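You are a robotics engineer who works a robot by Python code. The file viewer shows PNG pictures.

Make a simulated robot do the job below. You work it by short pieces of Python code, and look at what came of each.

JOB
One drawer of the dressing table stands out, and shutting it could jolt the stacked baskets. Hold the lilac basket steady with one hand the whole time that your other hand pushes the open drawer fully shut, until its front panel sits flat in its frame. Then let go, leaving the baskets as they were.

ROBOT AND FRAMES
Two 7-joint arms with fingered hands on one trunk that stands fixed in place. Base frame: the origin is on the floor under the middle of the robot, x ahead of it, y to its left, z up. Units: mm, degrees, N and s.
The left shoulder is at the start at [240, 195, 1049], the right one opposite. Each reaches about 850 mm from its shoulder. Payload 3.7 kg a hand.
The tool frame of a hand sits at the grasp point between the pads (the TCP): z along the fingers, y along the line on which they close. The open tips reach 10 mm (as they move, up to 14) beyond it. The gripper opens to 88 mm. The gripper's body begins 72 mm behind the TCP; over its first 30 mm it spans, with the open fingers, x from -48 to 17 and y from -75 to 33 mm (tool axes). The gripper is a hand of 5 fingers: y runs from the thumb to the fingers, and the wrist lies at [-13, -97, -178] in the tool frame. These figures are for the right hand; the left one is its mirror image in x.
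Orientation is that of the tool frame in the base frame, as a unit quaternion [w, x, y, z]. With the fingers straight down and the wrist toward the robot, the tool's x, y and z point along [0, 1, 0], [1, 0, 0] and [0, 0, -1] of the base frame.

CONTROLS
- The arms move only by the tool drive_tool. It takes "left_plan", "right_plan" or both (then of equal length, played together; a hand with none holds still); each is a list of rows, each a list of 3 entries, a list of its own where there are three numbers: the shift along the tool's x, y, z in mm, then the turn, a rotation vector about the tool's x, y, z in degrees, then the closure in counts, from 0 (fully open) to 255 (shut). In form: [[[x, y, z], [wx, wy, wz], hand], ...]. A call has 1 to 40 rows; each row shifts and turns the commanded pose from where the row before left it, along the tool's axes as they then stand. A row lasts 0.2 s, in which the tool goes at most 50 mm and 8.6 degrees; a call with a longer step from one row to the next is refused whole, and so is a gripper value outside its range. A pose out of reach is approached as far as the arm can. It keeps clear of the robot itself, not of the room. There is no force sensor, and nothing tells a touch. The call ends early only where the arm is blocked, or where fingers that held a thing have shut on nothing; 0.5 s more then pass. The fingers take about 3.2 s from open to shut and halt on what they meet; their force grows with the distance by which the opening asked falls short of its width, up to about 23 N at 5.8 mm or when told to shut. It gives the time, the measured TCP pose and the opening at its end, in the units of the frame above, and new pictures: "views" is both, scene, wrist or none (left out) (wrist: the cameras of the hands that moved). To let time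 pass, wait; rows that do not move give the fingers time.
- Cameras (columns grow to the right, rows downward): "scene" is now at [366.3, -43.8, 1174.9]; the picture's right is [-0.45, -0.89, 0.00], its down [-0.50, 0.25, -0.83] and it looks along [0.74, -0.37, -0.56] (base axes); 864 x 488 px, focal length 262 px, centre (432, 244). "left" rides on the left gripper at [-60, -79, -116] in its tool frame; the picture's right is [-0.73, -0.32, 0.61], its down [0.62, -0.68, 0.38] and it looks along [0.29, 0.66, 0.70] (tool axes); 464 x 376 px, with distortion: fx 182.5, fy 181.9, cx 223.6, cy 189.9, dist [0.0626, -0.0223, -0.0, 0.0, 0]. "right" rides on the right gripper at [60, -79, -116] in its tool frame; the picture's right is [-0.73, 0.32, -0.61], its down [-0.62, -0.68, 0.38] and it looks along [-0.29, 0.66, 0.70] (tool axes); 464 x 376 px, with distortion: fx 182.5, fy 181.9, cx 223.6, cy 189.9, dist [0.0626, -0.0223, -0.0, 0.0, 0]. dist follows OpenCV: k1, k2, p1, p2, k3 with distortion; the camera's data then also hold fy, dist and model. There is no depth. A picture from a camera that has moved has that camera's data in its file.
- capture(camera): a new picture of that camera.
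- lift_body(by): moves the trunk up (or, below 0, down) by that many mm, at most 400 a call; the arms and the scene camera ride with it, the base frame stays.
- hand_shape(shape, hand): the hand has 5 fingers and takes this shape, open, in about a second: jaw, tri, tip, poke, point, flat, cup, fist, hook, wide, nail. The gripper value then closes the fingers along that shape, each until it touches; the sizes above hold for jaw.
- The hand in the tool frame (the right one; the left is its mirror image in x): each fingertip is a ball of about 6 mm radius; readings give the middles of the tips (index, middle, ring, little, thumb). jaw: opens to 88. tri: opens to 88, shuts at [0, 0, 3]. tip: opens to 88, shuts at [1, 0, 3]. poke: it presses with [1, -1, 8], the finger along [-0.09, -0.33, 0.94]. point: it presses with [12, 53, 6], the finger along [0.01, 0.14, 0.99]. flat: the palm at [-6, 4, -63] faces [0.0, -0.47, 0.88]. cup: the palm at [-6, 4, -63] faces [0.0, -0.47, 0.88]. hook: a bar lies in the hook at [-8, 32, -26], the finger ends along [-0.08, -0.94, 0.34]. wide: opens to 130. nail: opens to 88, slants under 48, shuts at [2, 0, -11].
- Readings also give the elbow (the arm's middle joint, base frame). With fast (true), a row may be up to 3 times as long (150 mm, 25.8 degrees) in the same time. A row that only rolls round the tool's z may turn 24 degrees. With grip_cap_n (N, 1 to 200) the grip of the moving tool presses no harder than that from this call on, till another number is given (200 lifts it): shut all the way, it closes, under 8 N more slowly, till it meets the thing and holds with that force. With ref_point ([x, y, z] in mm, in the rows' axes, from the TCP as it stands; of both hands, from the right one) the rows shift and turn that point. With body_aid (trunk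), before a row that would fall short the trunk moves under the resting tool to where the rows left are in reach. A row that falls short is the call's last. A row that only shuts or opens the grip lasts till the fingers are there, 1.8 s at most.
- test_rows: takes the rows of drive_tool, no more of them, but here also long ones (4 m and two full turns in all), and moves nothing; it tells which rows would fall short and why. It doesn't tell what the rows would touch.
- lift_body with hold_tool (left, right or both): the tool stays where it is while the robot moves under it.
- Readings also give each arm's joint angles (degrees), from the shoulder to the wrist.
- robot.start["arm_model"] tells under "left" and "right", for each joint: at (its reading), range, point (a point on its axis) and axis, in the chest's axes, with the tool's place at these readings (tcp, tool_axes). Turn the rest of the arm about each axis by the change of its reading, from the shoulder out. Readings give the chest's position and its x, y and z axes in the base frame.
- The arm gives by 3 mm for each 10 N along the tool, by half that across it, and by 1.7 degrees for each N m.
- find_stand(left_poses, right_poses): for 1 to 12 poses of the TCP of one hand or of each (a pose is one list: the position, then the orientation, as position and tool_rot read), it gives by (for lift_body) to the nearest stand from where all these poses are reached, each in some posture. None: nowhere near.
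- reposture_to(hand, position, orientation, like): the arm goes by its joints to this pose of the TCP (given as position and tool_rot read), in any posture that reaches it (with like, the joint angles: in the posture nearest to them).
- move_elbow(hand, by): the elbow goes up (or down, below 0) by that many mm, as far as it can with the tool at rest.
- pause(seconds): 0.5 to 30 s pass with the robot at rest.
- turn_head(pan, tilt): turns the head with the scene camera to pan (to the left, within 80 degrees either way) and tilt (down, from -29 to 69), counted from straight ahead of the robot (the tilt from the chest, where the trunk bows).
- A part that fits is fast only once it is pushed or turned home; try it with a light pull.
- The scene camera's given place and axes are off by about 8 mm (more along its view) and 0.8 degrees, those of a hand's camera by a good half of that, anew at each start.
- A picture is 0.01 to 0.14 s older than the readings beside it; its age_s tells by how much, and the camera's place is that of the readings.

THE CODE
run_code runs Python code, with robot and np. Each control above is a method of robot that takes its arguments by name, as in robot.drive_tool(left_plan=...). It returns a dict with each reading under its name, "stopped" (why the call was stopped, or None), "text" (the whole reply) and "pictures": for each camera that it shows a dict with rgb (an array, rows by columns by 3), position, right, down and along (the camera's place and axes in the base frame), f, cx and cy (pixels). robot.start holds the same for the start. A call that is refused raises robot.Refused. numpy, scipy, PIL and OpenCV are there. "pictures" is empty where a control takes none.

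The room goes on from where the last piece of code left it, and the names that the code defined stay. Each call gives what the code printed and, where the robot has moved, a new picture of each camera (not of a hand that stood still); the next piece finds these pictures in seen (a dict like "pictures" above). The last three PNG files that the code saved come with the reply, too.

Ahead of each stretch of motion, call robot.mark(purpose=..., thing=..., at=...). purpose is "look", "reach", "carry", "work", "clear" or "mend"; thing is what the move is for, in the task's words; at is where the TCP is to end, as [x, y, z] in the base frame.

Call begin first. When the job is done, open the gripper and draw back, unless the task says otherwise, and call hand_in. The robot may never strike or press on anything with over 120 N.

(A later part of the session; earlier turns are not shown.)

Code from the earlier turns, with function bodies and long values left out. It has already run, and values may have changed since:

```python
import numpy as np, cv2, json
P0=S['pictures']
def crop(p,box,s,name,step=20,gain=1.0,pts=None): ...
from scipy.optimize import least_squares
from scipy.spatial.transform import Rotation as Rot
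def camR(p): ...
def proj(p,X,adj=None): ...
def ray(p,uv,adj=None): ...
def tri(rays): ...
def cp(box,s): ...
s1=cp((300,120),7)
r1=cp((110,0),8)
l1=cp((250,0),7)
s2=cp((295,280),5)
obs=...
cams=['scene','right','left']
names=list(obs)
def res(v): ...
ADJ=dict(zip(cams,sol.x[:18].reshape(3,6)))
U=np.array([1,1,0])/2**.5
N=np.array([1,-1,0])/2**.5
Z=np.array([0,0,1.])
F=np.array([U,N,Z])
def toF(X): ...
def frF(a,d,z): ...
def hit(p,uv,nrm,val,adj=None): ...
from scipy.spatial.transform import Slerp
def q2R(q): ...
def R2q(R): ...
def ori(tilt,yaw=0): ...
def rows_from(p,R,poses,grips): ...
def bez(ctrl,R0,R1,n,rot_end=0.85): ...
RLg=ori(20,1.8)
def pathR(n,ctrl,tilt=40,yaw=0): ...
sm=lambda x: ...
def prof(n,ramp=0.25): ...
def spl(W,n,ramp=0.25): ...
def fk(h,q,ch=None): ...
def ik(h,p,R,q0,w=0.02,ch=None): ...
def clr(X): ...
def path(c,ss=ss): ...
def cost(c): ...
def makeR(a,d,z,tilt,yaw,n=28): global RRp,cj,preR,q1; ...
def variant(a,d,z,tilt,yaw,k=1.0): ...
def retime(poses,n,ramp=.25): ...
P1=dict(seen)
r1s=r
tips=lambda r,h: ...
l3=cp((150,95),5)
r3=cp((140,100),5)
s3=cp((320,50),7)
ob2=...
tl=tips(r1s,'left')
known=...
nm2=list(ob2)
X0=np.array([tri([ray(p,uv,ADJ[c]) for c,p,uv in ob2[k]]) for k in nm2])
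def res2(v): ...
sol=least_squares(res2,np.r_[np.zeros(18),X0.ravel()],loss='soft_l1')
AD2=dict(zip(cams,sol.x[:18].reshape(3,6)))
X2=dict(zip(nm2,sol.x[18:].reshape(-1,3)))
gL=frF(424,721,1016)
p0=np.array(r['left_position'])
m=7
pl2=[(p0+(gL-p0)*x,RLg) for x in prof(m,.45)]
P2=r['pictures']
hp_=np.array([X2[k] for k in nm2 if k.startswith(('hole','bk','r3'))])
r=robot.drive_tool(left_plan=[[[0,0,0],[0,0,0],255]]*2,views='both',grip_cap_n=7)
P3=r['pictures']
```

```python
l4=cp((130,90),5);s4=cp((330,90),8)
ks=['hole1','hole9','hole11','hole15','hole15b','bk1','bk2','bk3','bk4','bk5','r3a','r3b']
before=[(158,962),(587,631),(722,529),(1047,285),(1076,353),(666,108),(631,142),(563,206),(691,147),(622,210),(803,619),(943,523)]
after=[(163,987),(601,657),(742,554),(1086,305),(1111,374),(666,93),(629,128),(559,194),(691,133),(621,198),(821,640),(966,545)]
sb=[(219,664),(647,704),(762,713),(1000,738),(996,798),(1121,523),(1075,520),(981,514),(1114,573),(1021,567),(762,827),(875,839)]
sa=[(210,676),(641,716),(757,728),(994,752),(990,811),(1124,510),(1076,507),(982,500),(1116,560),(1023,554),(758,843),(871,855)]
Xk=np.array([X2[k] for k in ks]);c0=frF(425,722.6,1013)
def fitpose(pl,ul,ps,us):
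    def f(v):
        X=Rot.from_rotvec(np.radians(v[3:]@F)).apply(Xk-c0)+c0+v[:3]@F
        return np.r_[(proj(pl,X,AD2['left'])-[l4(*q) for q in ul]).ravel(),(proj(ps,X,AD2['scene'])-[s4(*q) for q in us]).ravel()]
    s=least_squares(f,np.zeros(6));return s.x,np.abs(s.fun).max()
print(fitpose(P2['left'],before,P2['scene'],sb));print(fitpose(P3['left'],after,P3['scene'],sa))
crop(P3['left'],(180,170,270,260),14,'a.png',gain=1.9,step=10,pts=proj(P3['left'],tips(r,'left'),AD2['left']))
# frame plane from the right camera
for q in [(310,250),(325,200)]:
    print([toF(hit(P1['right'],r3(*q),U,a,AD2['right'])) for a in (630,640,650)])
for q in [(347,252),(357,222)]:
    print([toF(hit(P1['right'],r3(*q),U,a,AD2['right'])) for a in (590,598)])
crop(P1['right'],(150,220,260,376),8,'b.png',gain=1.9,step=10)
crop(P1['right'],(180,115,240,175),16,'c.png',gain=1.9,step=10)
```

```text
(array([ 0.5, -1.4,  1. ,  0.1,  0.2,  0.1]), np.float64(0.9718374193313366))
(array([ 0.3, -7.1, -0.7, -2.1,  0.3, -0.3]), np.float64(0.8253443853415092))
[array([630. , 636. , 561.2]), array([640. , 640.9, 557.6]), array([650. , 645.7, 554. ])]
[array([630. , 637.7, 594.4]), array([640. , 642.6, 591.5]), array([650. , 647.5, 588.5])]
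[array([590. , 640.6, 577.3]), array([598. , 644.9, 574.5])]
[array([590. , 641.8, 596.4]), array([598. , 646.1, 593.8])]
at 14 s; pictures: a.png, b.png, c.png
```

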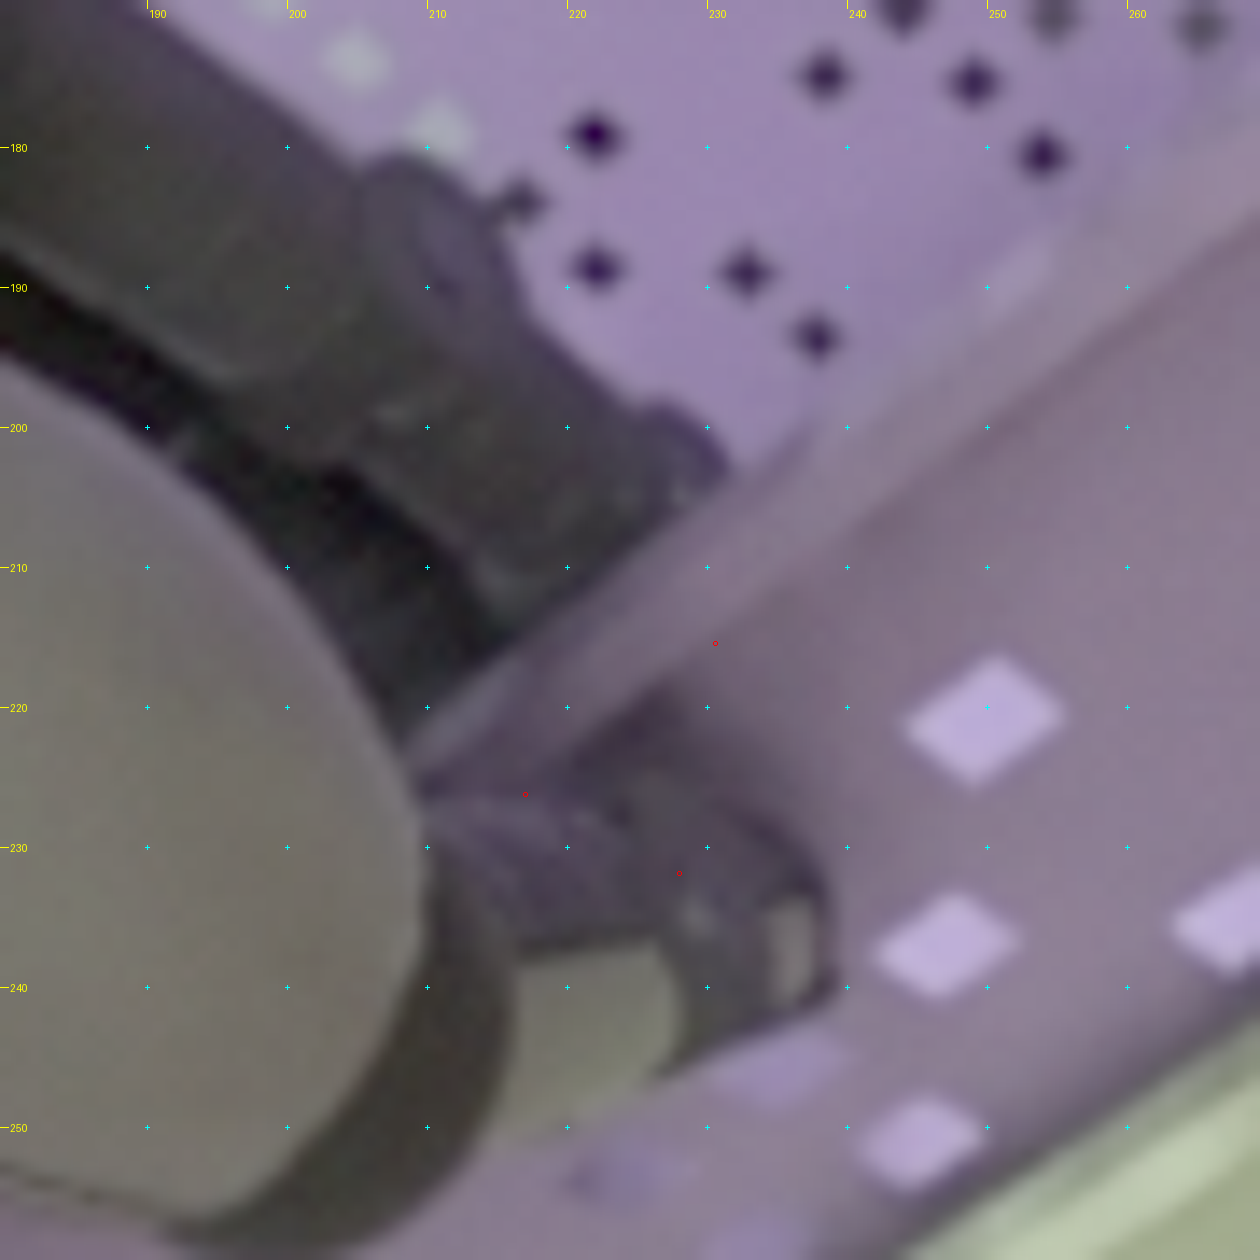

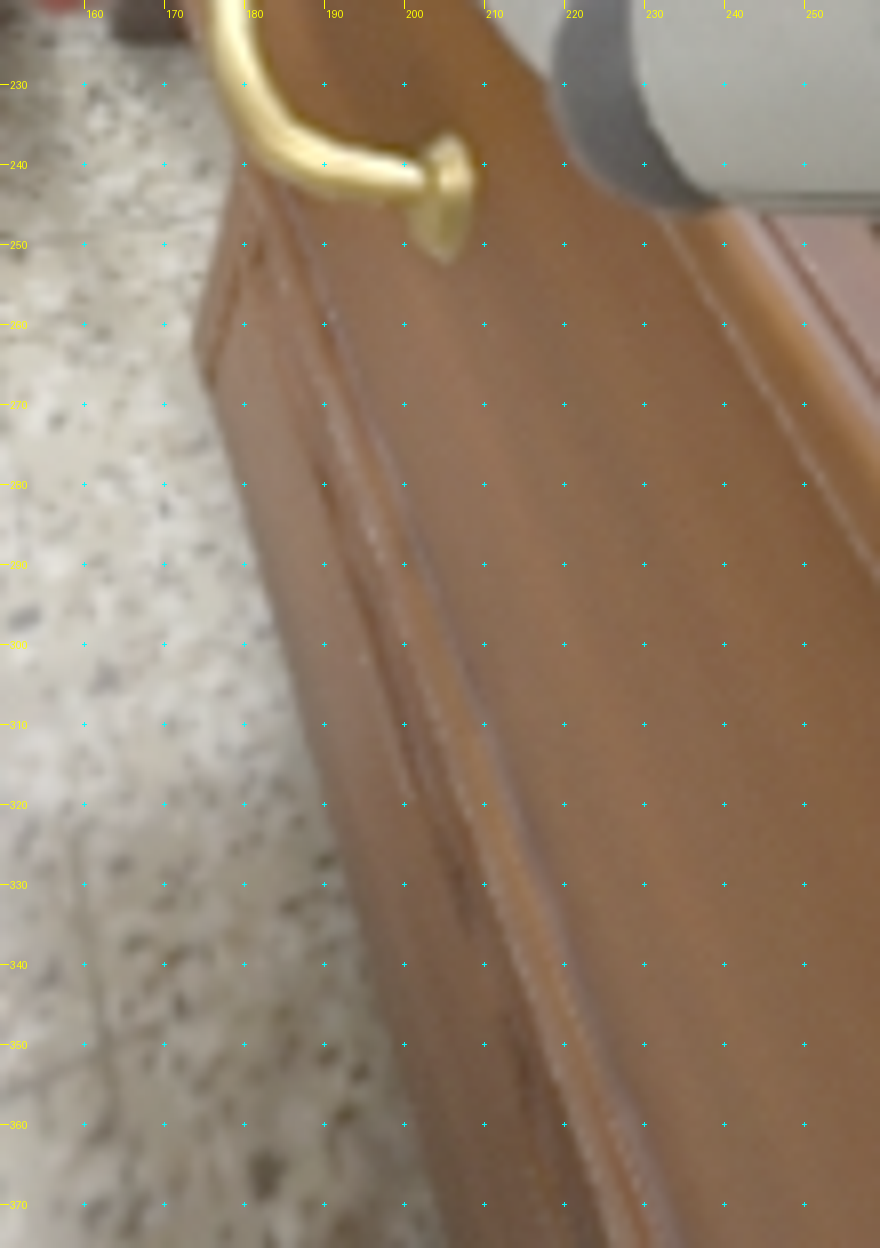

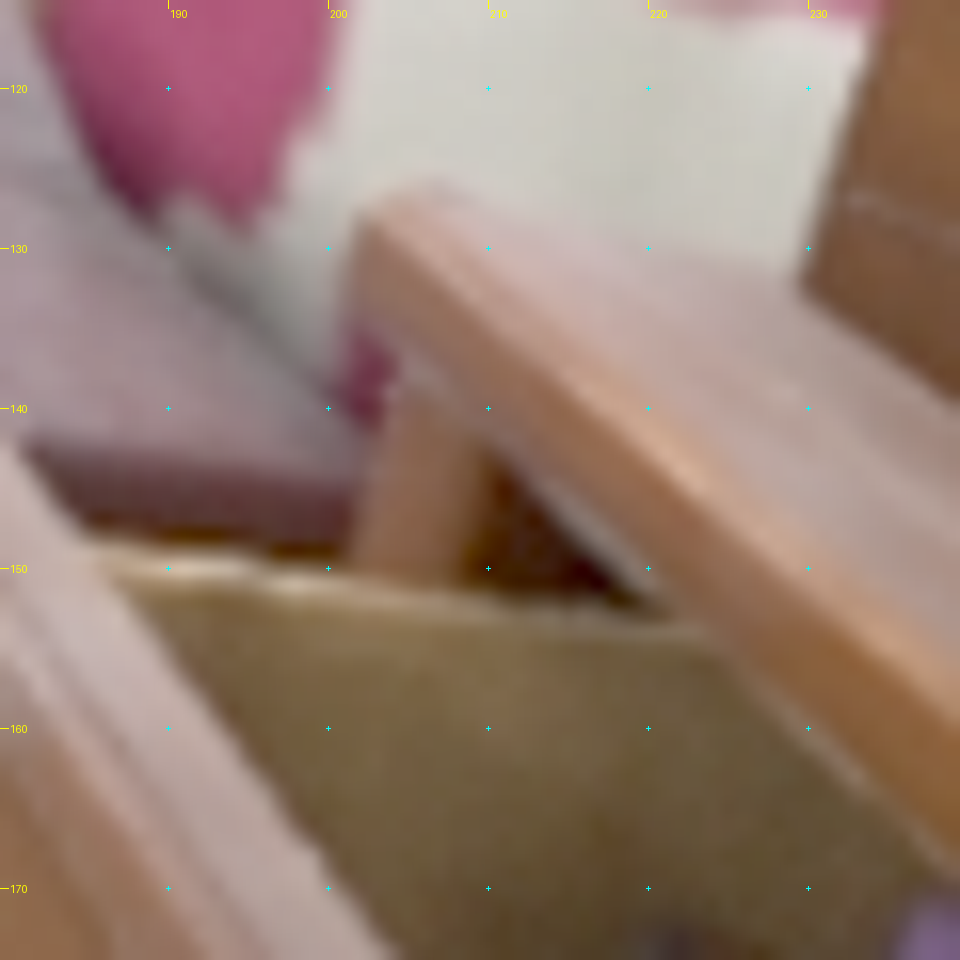

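```python
pRn=np.array(r['right_position']);RRn=q2R(r['right_tool_rot'])
fist=np.array([[10,35,-60],[-42,33,-68],[10,33,-18],[-38,30,-25],[-24,33,-20],[23,21,-10],[-48,33,-102],[17,33,-102]])
def descend(a,d,z,tilt,yaw,m=11):
    pe=frF(a,d,z);Re=ori(tilt,yaw);ps,s=spl([pRn,frF((a+206)/2,448,590),pe],m,.3)
    sl=Slerp([0,1],Rot.concatenate([RRn,Re]));return [(p,sl(min(1,x))) for p,x in zip(ps,s)]
for v in [(165,468,505,30,8),(160,470,505,32,8),(165,468,510,29,10),(165,470,515,29,12)]:
    po=descend(*v);pe,Re=po[-1];rr=rows_from(pRn,RRn,po+[(pe+165*N,Re)],[255]*12)
    print(v,[round(min(clr(x) for x in p+R.apply(fist))) for p,R in po],round(max(np.linalg.norm(x[1]) for x in rr),1),robot.test_rows(right_plan=rr)['text'].split('\n')[0][:200])
```

```text
(165, 468, 505, 30, 8) [60, 51, 38, 27, 21, 22, 23, 23, 21, 19, 18] 6.8 right hand would fall short: row 11 (row 11: the arm would meet the robot's body; short by 6.0 mm and 2.0 degrees; another posture of the arm reaches the last pose; with body_aid the robot looks for a
(160, 470, 505, 32, 8) [60, 51, 39, 28, 22, 22, 23, 22, 20, 18, 17] 6.9 right hand would fall short: row 10, 11 (row 10: the arm would meet the robot's body; short by 11.0 mm and 4.0 degrees; another posture of the arm reaches the last pose; with body_aid the robot looks 
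(165, 468, 510, 29, 10) [60, 51, 39, 28, 21, 21, 22, 21, 19, 18, 17] 6.6 every row is in reach
(165, 470, 515, 29, 12) [60, 51, 40, 29, 22, 20, 21, 20, 17, 15, 14] 6.4 every row is in reach
at 14 s; pictures: scene
```

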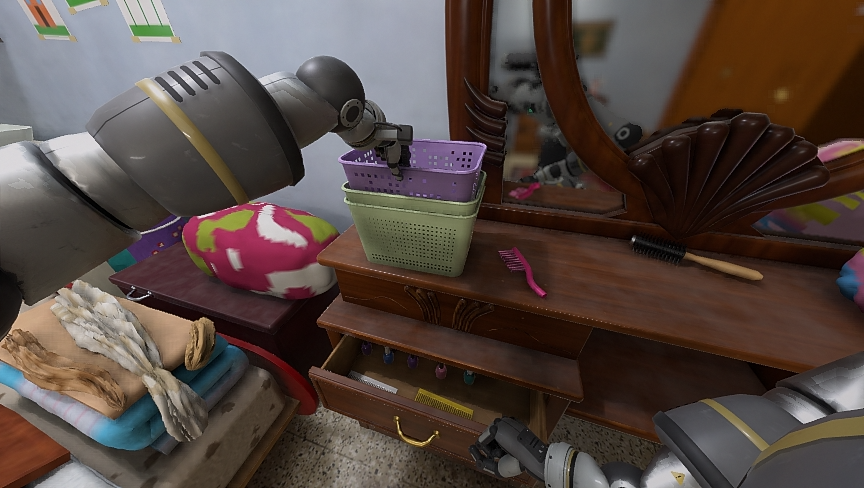

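```python
po=descend(165,470,510,28,9);preR,RRp=po[-1]
rr=rows_from(pRn,RRn,po,[255]*11)
p0=np.array(r['left_position']);gL2=p0+5.3*N+1.3*Z
pl=[(p0+(gL2-p0)*x,ori(20-2*x,1.8)) for x in list(prof(6,.45))+[1]*5]
rl=rows_from(p0,RLg,pl,[255]*11)
t=robot.test_rows(left_plan=rl,right_plan=rr);print(t['text'])
if t['text'].startswith('every row'):
    robot.mark(purpose='reach',thing='open drawer',at=preR.tolist())
    r=robot.drive_tool(left_plan=rl,right_plan=rr,views='both');print(r['text'])
    print(toF(r['left_position']),toF(r['right_position']))
    P4=r['pictures']
    crop(P4['left'],(130,90,410,340),5,'a.png',gain=1.3,pts=proj(P4['left'],hp_,AD2['left']))
    crop(P4['right'],(60,0,400,330),4,'b.png',gain=1.5,pts=proj(P4['right'],np.array([X2[k] for k in ['h_L','h_R','dr_TLb','ledge_L']]),AD2['right']))
```

```text
every row is in reach
left fingertips at the last pose, as now bent (base frame): [[812.0, -221.0, 1015.0], [822.0, -210.0, 1015.0], [812.0, -182.0, 1063.0], [817.0, -174.0, 1066.0], [808.0, -207.0, 1012.0]]
right fingertips at the last pose, as now bent (base frame): [[430.0, -196.0, 550.0], [421.0, -205.0, 548.0], [411.0, -212.0, 552.0], [403.0, -220.0, 554.0], [463.0, -205.0, 530.0]]
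t: 16.4
left_position: [813.4, -212.4, 1016.0]
left_tool_rot: [0.145, 0.907, 0.392, 0.062]
left_finger_gap: 0.1
left_shape: tri
left_fingertips: [[-7.4, 3.0, 2.5], [8.2, 3.4, 3.9], [20.5, -5.2, -55.3], [31.4, -4.6, -58.8], [-0.2, -7.7, 2.1]]
left_joint angles: [134.8, -1.0, -76.3, 65.8, 64.3, -54.0, 28.8]
left_elbow: [570.2, 158.5, 1082.0]
right_position: [447.2, -215.4, 508.6]
right_tool_rot: [0.214, 0.866, 0.44, 0.106]
right_finger_gap: 0.1
right_shape: fist
right_fingertips: [[4.1, -4.1, -49.3], [-7.8, -5.7, -47.5], [-19.7, -8.2, -52.9], [-30.6, -8.2, -55.6], [17.2, 15.1, -16.1]]
right_joint angles: [36.8, 39.3, -73.9, 104.7, -51.2, -97.0, 120.5]
right_elbow: [232.4, -383.3, 772.0]
left joints allow a turn about the tool's z of: [50.0, -70.0]
right joints allow a turn about the tool's z of: [150.0, -330.0]
trunk travel left (down, up): [-79.0, 337.0]
chest position: [226.0, -0.4, 1062.6]
chest axes: [[0.7606, 0.0, -0.6493], [0.0, 1.0, 0.0], [0.6493, 0.0, 0.7606]]
head pan, tilt: [-26.8, 33.9]
[ 425.   725.4 1016. ] [163.9 468.5 508.6]
at 16 s; pictures: scene, right, left, a.png, b.png
```

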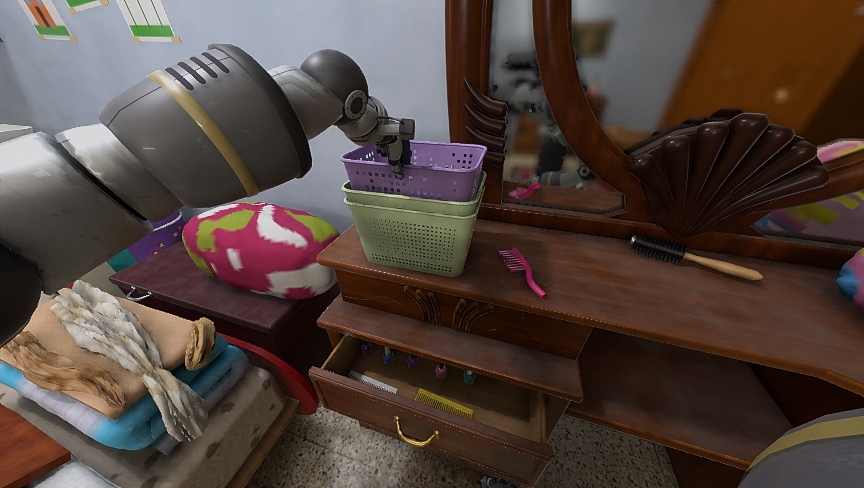

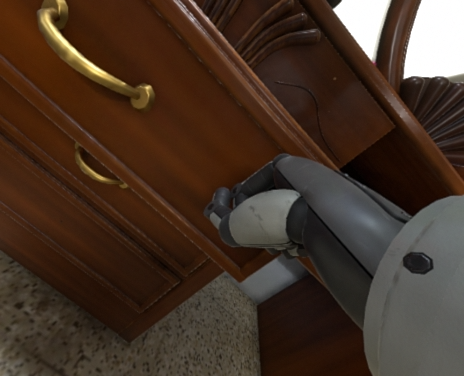

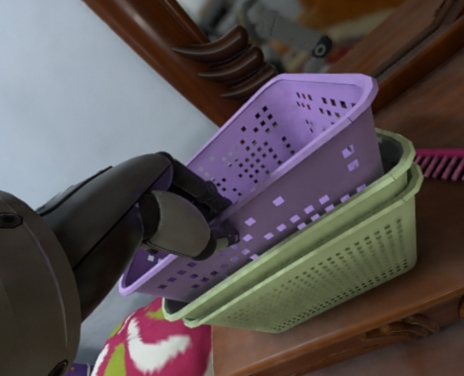

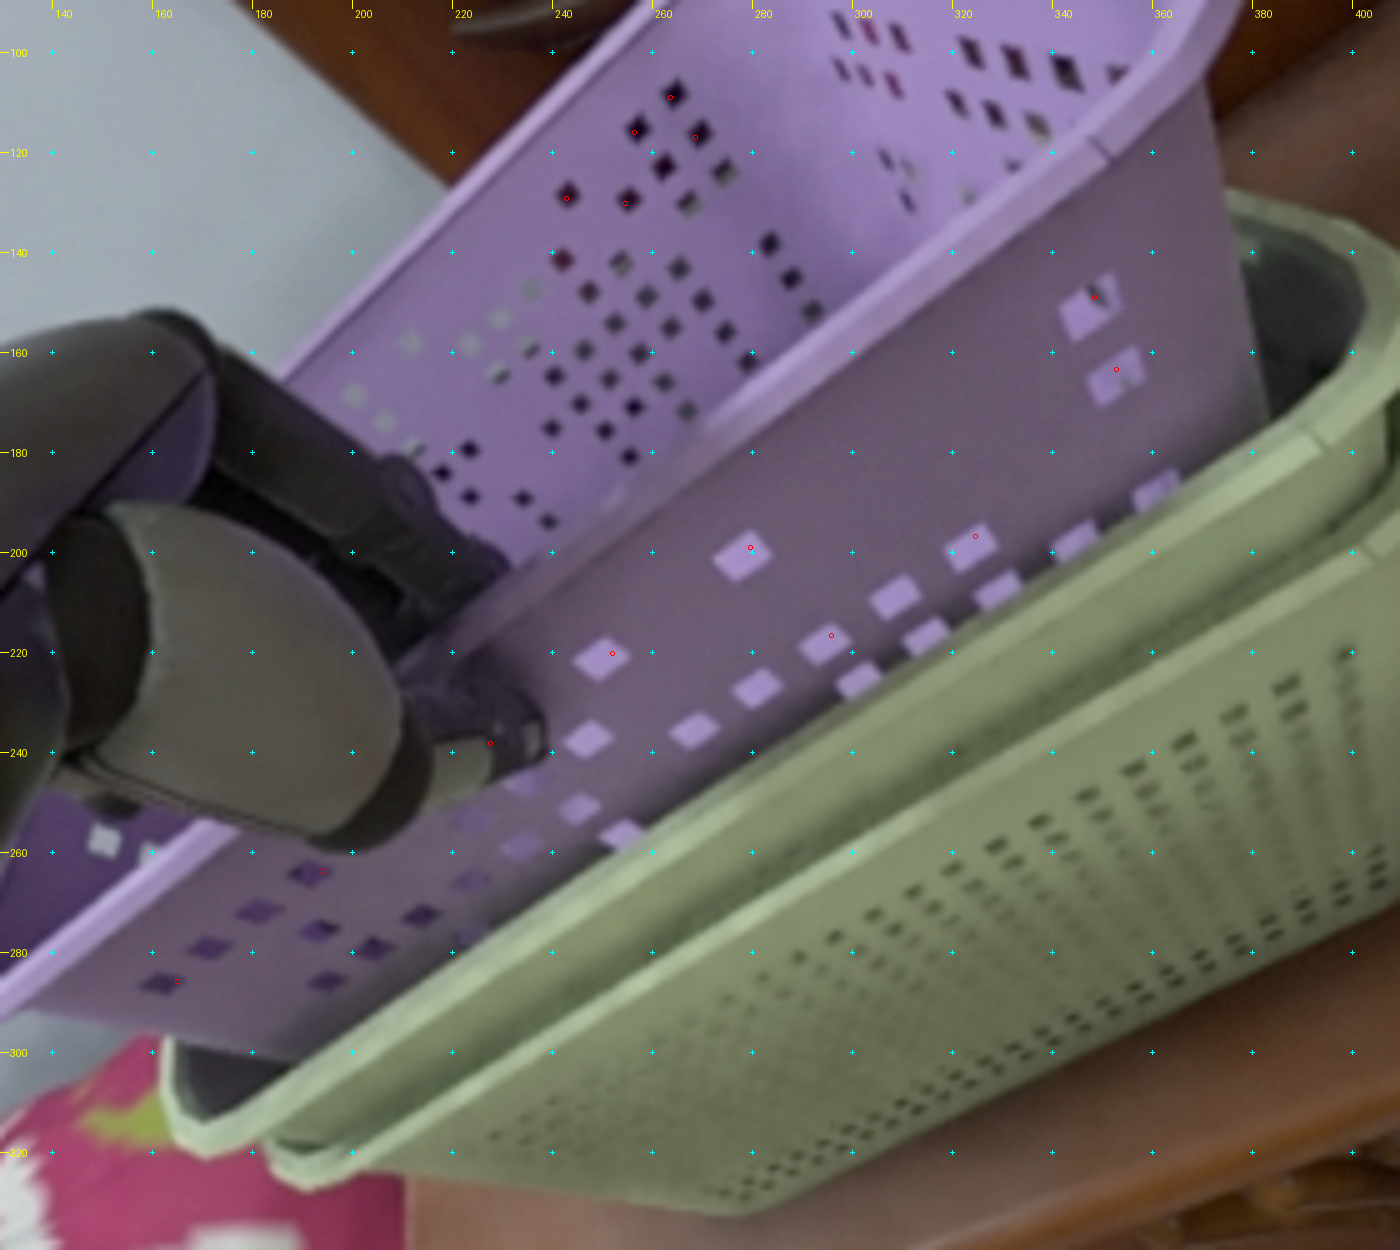

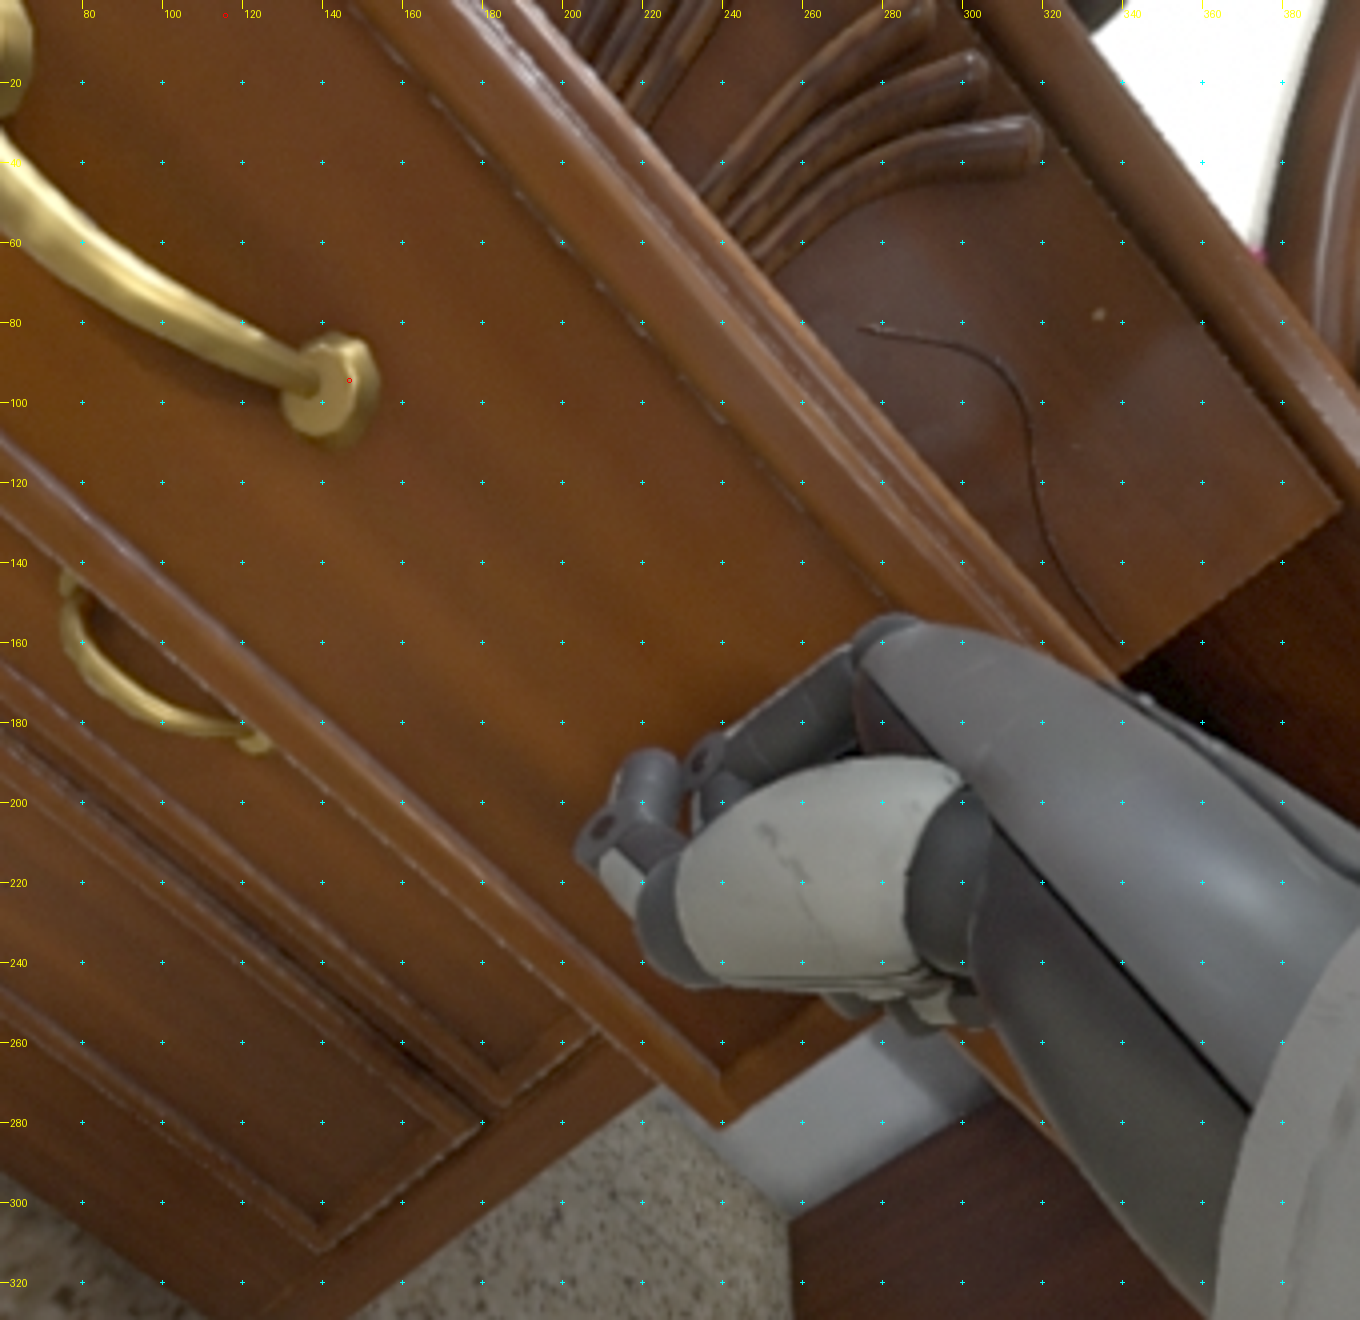

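```python
r4=cp((60,0),4)
print('upper post',[toF(hit(P4['right'],r4(333,390),U,a,AD2['right'])) for a in (286,289,292)])
print('lower post',[toF(hit(P4['right'],r4(258,738),U,a,AD2['right'])) for a in (286,289,292)])
print('lower post L',[toF(hit(P4['right'],r4(72,582),U,a,AD2['right'])) for a in (379,382,385)])
print('upper corner',[toF(hit(P4['right'],r4(722,1130),U,a,AD2['right'])) for a in (74,80,84)])
print('lower corner',[toF(hit(P4['right'],r4(500,1110),U,a,AD2['right'])) for a in (74,80,84)])
pRn=np.array(r['right_position'])
m=24;endR=frF(165,602,503);RRe=ori(34,6);sl=Slerp([0,1],Rot.concatenate([RRp,RRe]))
# keep the fist's attitude and height so that the knuckles do not scrape
po=[(pRn+(602-toF(pRn)[1])*N*x,RRp) for x in prof(m,.3)]
rr=rows_from(pRn,RRp,po,[255]*m);print([round(np.linalg.norm(x[0]),1) for x in rr])
print(robot.test_rows(right_plan=rr+rows_from(po[-1][0],RRp,[(po[-1][0]+30*N,RRp)],[255]))['text'])
print(toF(po[-1][0]+RRp.apply(fist)))
```

```text
upper post [array([286. , 506.4, 530.8]), array([289. , 512.6, 529.1]), array([292. , 518.9, 527.4])]
lower post [array([286. , 620.2, 366.7]), array([289. , 630.7, 358.8]), array([292. , 641.3, 351. ])]
lower post L [array([379. , 622.3, 364.2]), array([382. , 627.2, 360.5]), array([385. , 632.1, 356.9])]
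upper corner [array([ 74. , 525.9, 441.3]), array([ 80. , 517.4, 447.5]), array([ 84. , 511.7, 451.6])]
lower corner [array([ 74. , 647.7, 268.6]), array([ 80. , 633.7, 282.6]), array([ 84. , 624.3, 291.9])]
[np.float64(0.8), np.float64(2.3), np.float64(3.7), np.float64(4.9), np.float64(5.9), np.float64(6.6), np.float64(7.0), np.float64(7.1), np.float64(7.1), np.float64(7.1), np.float64(7.1), np.float64(7.1), np.float64(7.1), np.float64(7.1), np.float64(7.1), np.float64(7.1), np.float64(7.1), np.float64(7.0), np.float64(6.6), np.float64(5.9), np.float64(4.9), np.float64(3.7), np.float64(2.3), np.float64(0.8)]
every row is in reach
right fingertips at the last pose, as now bent (base frame): [[545.0, -312.0, 550.0], [537.0, -321.0, 548.0], [526.0, -329.0, 551.0], [519.0, -337.0, 554.0], [579.0, -321.0, 529.0]]
[[174.2 603.1 578. ]
 [122.  605.8 584.1]
 [177.  620.9 540. ]
 [128.7 622.5 544.8]
 [143.3 625.3 541.8]
 [188.8 612.1 527.3]
 [113.6 591.  614.2]
 [177.8 580.8 614.2]]
at 16 s; pictures: scene
```

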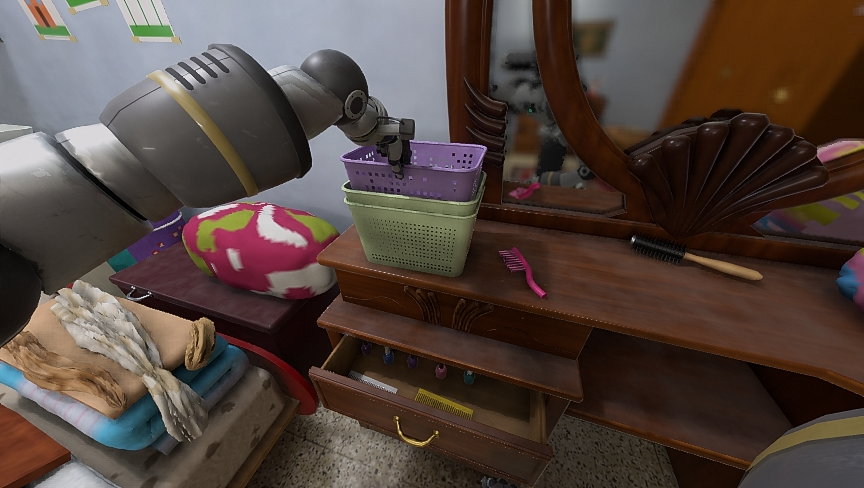

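```python
robot.mark(purpose='work',thing='open drawer (push shut)',at=po[-1][0].tolist())
r=robot.drive_tool(right_plan=rr,views='both');print(r['text'])
cR=po[-1][0]
print(toF(r['left_position']),toF(r['right_position']),toF(cR))
P5=r['pictures']
crop(P5['right'],(0,0,400,376),3,'a.png',gain=1.6)
crop(P5['scene'],(295,280,605,488),5,'b.png',gain=1.6)
```

```text
t: 21.6
left_position: [813.3, -212.3, 1015.9]
left_tool_rot: [0.145, 0.907, 0.392, 0.062]
left_finger_gap: 0.1
left_shape: tri
left_fingertips: [[-8.4, 3.5, 4.2], [7.0, 3.6, 2.7], [21.1, -3.8, -55.4], [31.4, -4.6, -58.8], [-0.7, -7.3, 1.6]]
left_joint angles: [134.9, -0.9, -76.3, 65.8, 64.3, -54.1, 28.8]
left_elbow: [570.2, 158.5, 1082.0]
right_position: [542.9, -308.4, 508.6]
right_tool_rot: [0.215, 0.865, 0.441, 0.107]
right_finger_gap: 0.1
right_shape: fist
right_fingertips: [[4.1, -4.1, -49.3], [-7.0, -6.3, -48.8], [-19.7, -8.2, -52.9], [-30.6, -8.2, -55.6], [17.2, 15.1, -16.1]]
right_joint angles: [44.9, 48.8, -68.1, 100.3, -40.4, -82.3, 122.2]
right_elbow: [271.8, -424.9, 808.9]
right joints allow a turn about the tool's z of: [180.0, -130.0]
trunk travel left (down, up): [-79.0, 337.0]
chest position: [226.3, -0.3, 1062.2]
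chest axes: [[0.7597, -0.0001, -0.6503], [0.0, 1.0, -0.0001], [0.6503, 0.0001, 0.7597]]
head pan, tilt: [-26.8, 33.9]
[ 425.   725.2 1015.9] [165.8 602.  508.6] [163.9 602.  508.6]
at 22 s; pictures: scene, right, a.png, b.png
```

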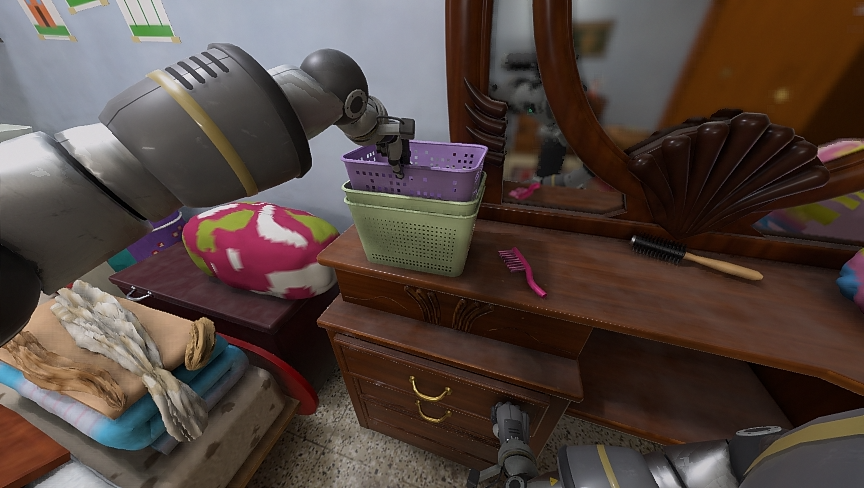

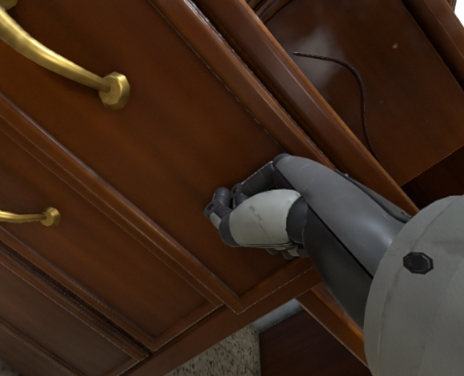

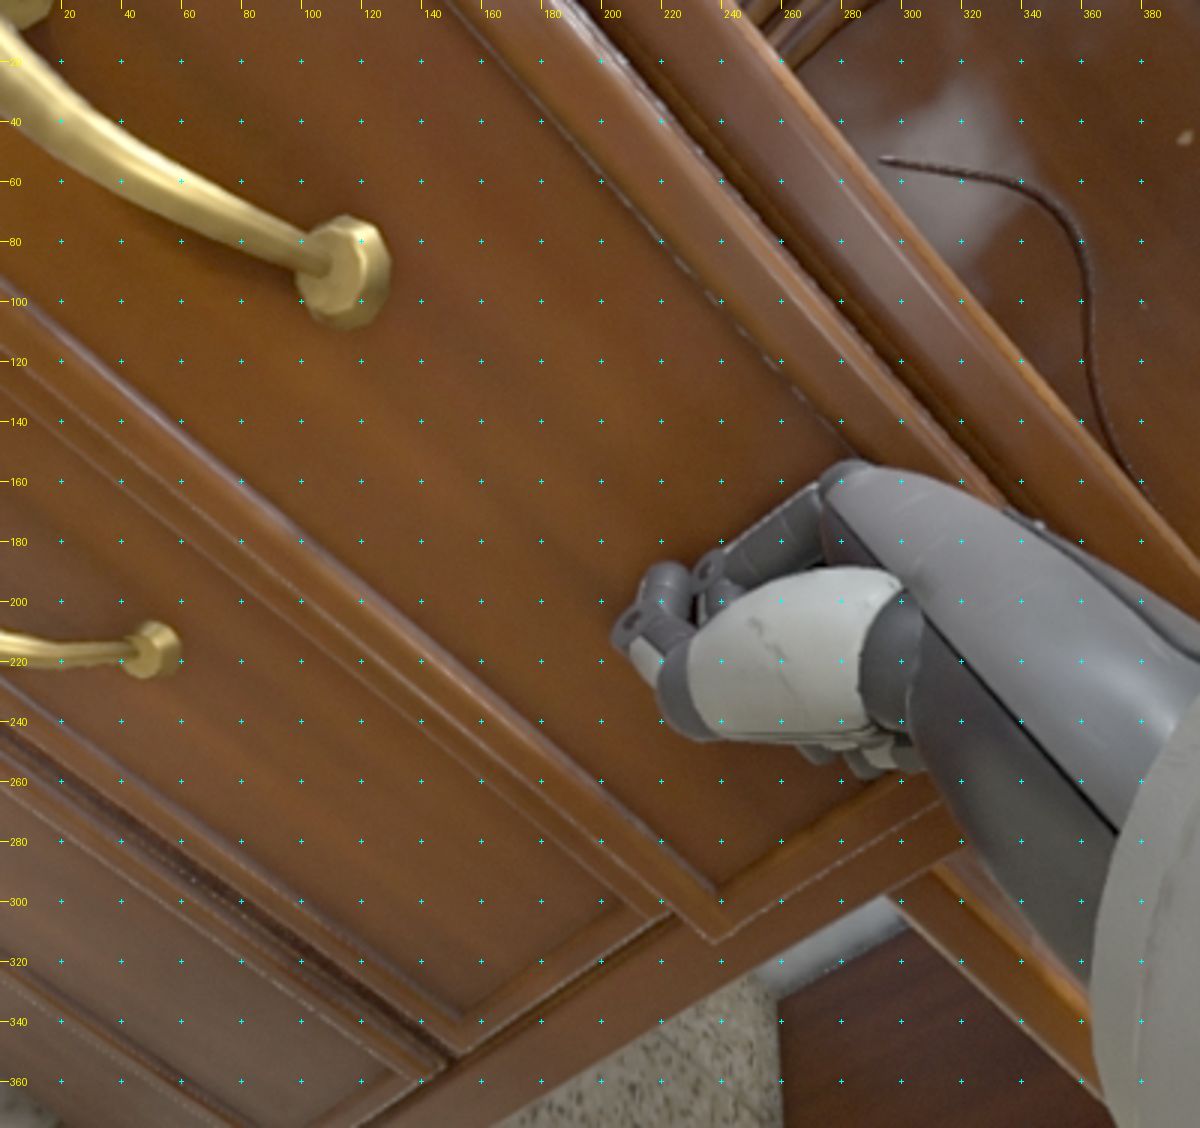

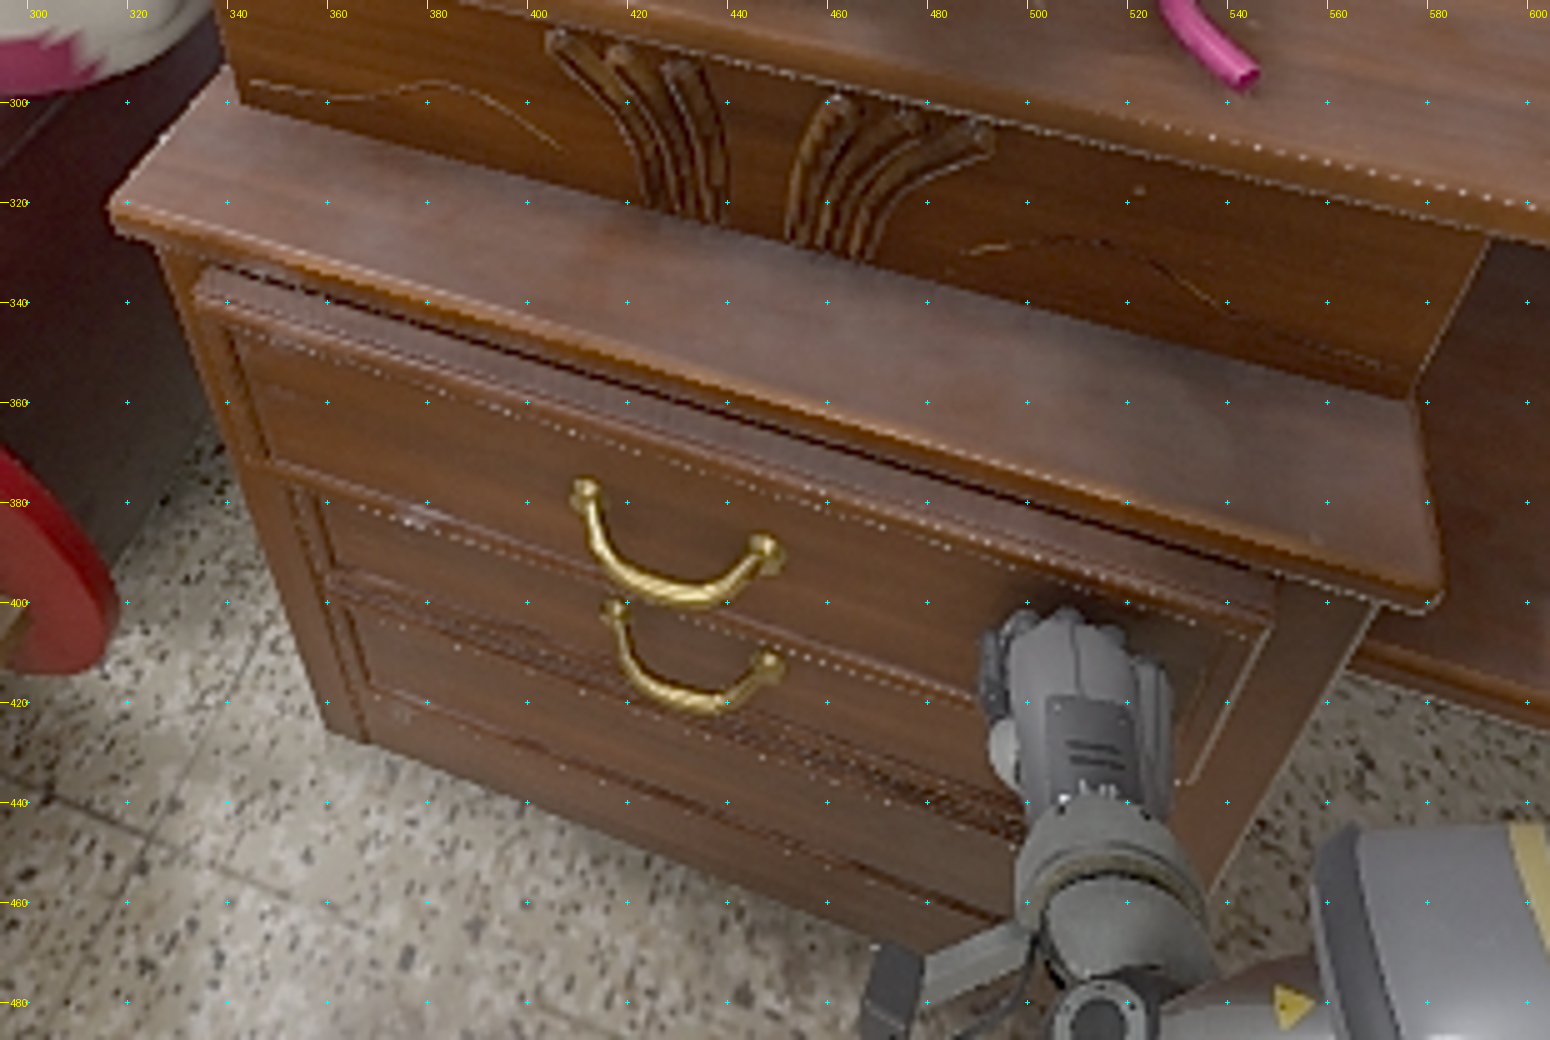

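```python
r5=cp((0,0),3)
up=tri([ray(P5['right'],r5(345,268),AD2['right']),ray(P5['scene'],s2(765,550),AD2['scene'])])
lo=tri([ray(P5['right'],r5(155,648),AD2['right']),ray(P5['scene'],s2(770,664),AD2['scene']),ray(P4['right'],r4(258,738),AD2['right'])])
print(toF(up),toF(lo))
for a in (287,289,291): print(toF(hit(P5['right'],r5(345,268),U,a,AD2['right'])),toF(hit(P5['right'],r5(155,648),U,a,AD2['right'])))
for a in (76,80): print([toF(hit(P5['right'],r5(*q),U,a,AD2['right'])) for q in [(714,941),(900,828),(670,914),(465,1050)]])
```

```text
[289.8 612.2 526.6] [289.5 637.9 355.2]
[287.  605.7 528.4] [287.  631.1 365.6]
[289.  609.  527.3] [289.  635.  360.5]
[291.  612.2 526.2] [291.  638.9 355.4]
[array([ 76. , 614.7, 440.9]), array([ 76. , 613.8, 519.9]), array([ 76. , 638.2, 414.8]), array([ 76. , 641. , 272.9])]
[array([ 80. , 610.3, 445.1]), array([ 80. , 609.3, 521.6]), array([ 80. , 633. , 419.7]), array([ 80. , 635.7, 282.3])]
at 22 s; pictures: none, as the robot has not moved
```

```python
m=9
po=[(cR+28*N*x,RRp) for x in prof(m,.4)]
robot.mark(purpose='work',thing='open drawer (push shut)',at=po[-1][0].tolist())
r=robot.drive_tool(right_plan=rows_from(cR,RRp,po,[255]*m),views='both');print(r['text'])
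cR=po[-1][0]
print(toF(r['left_position']),toF(r['right_position']),toF(cR))
P6=r['pictures']
crop(P6['right'],(0,0,400,376),3,'a.png',gain=1.6)
crop(P6['scene'],(295,280,605,488),5,'b.png',gain=1.6)
```

```text
t: 23.9
left_position: [813.1, -212.2, 1016.1]
left_tool_rot: [0.145, 0.907, 0.392, 0.062]
left_finger_gap: 0.1
left_shape: tri
left_fingertips: [[-8.4, 3.5, 4.2], [7.0, 3.6, 2.7], [21.1, -3.8, -55.4], [31.4, -4.6, -58.8], [-0.7, -7.3, 1.6]]
left_joint angles: [134.9, -0.9, -76.3, 65.8, 64.3, -54.1, 28.8]
left_elbow: [570.2, 158.5, 1082.0]
right_position: [560.9, -329.0, 510.0]
right_tool_rot: [0.215, 0.865, 0.441, 0.107]
right_finger_gap: 0.1
right_shape: fist
right_fingertips: [[4.1, -4.1, -49.3], [-7.7, -5.6, -49.5], [-19.7, -8.2, -52.9], [-30.6, -8.2, -55.6], [17.2, 15.1, -16.1]]
right_joint angles: [46.2, 49.8, -66.6, 98.0, -39.0, -78.6, 122.4]
right_elbow: [274.2, -432.3, 813.2]
right joints allow a turn about the tool's z of: [200.0, -130.0]
trunk travel left (down, up): [-79.0, 337.0]
chest position: [226.1, -0.2, 1062.2]
chest axes: [[0.7598, -0.0002, -0.6502], [0.0, 1.0, -0.0002], [0.6502, 0.0002, 0.7598]]
head pan, tilt: [-26.8, 33.9]
[ 424.9  725.  1016.1] [164.  629.3 510. ] [163.9 630.  508.6]
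at 24 s; pictures: scene, right, a.png, b.png
```

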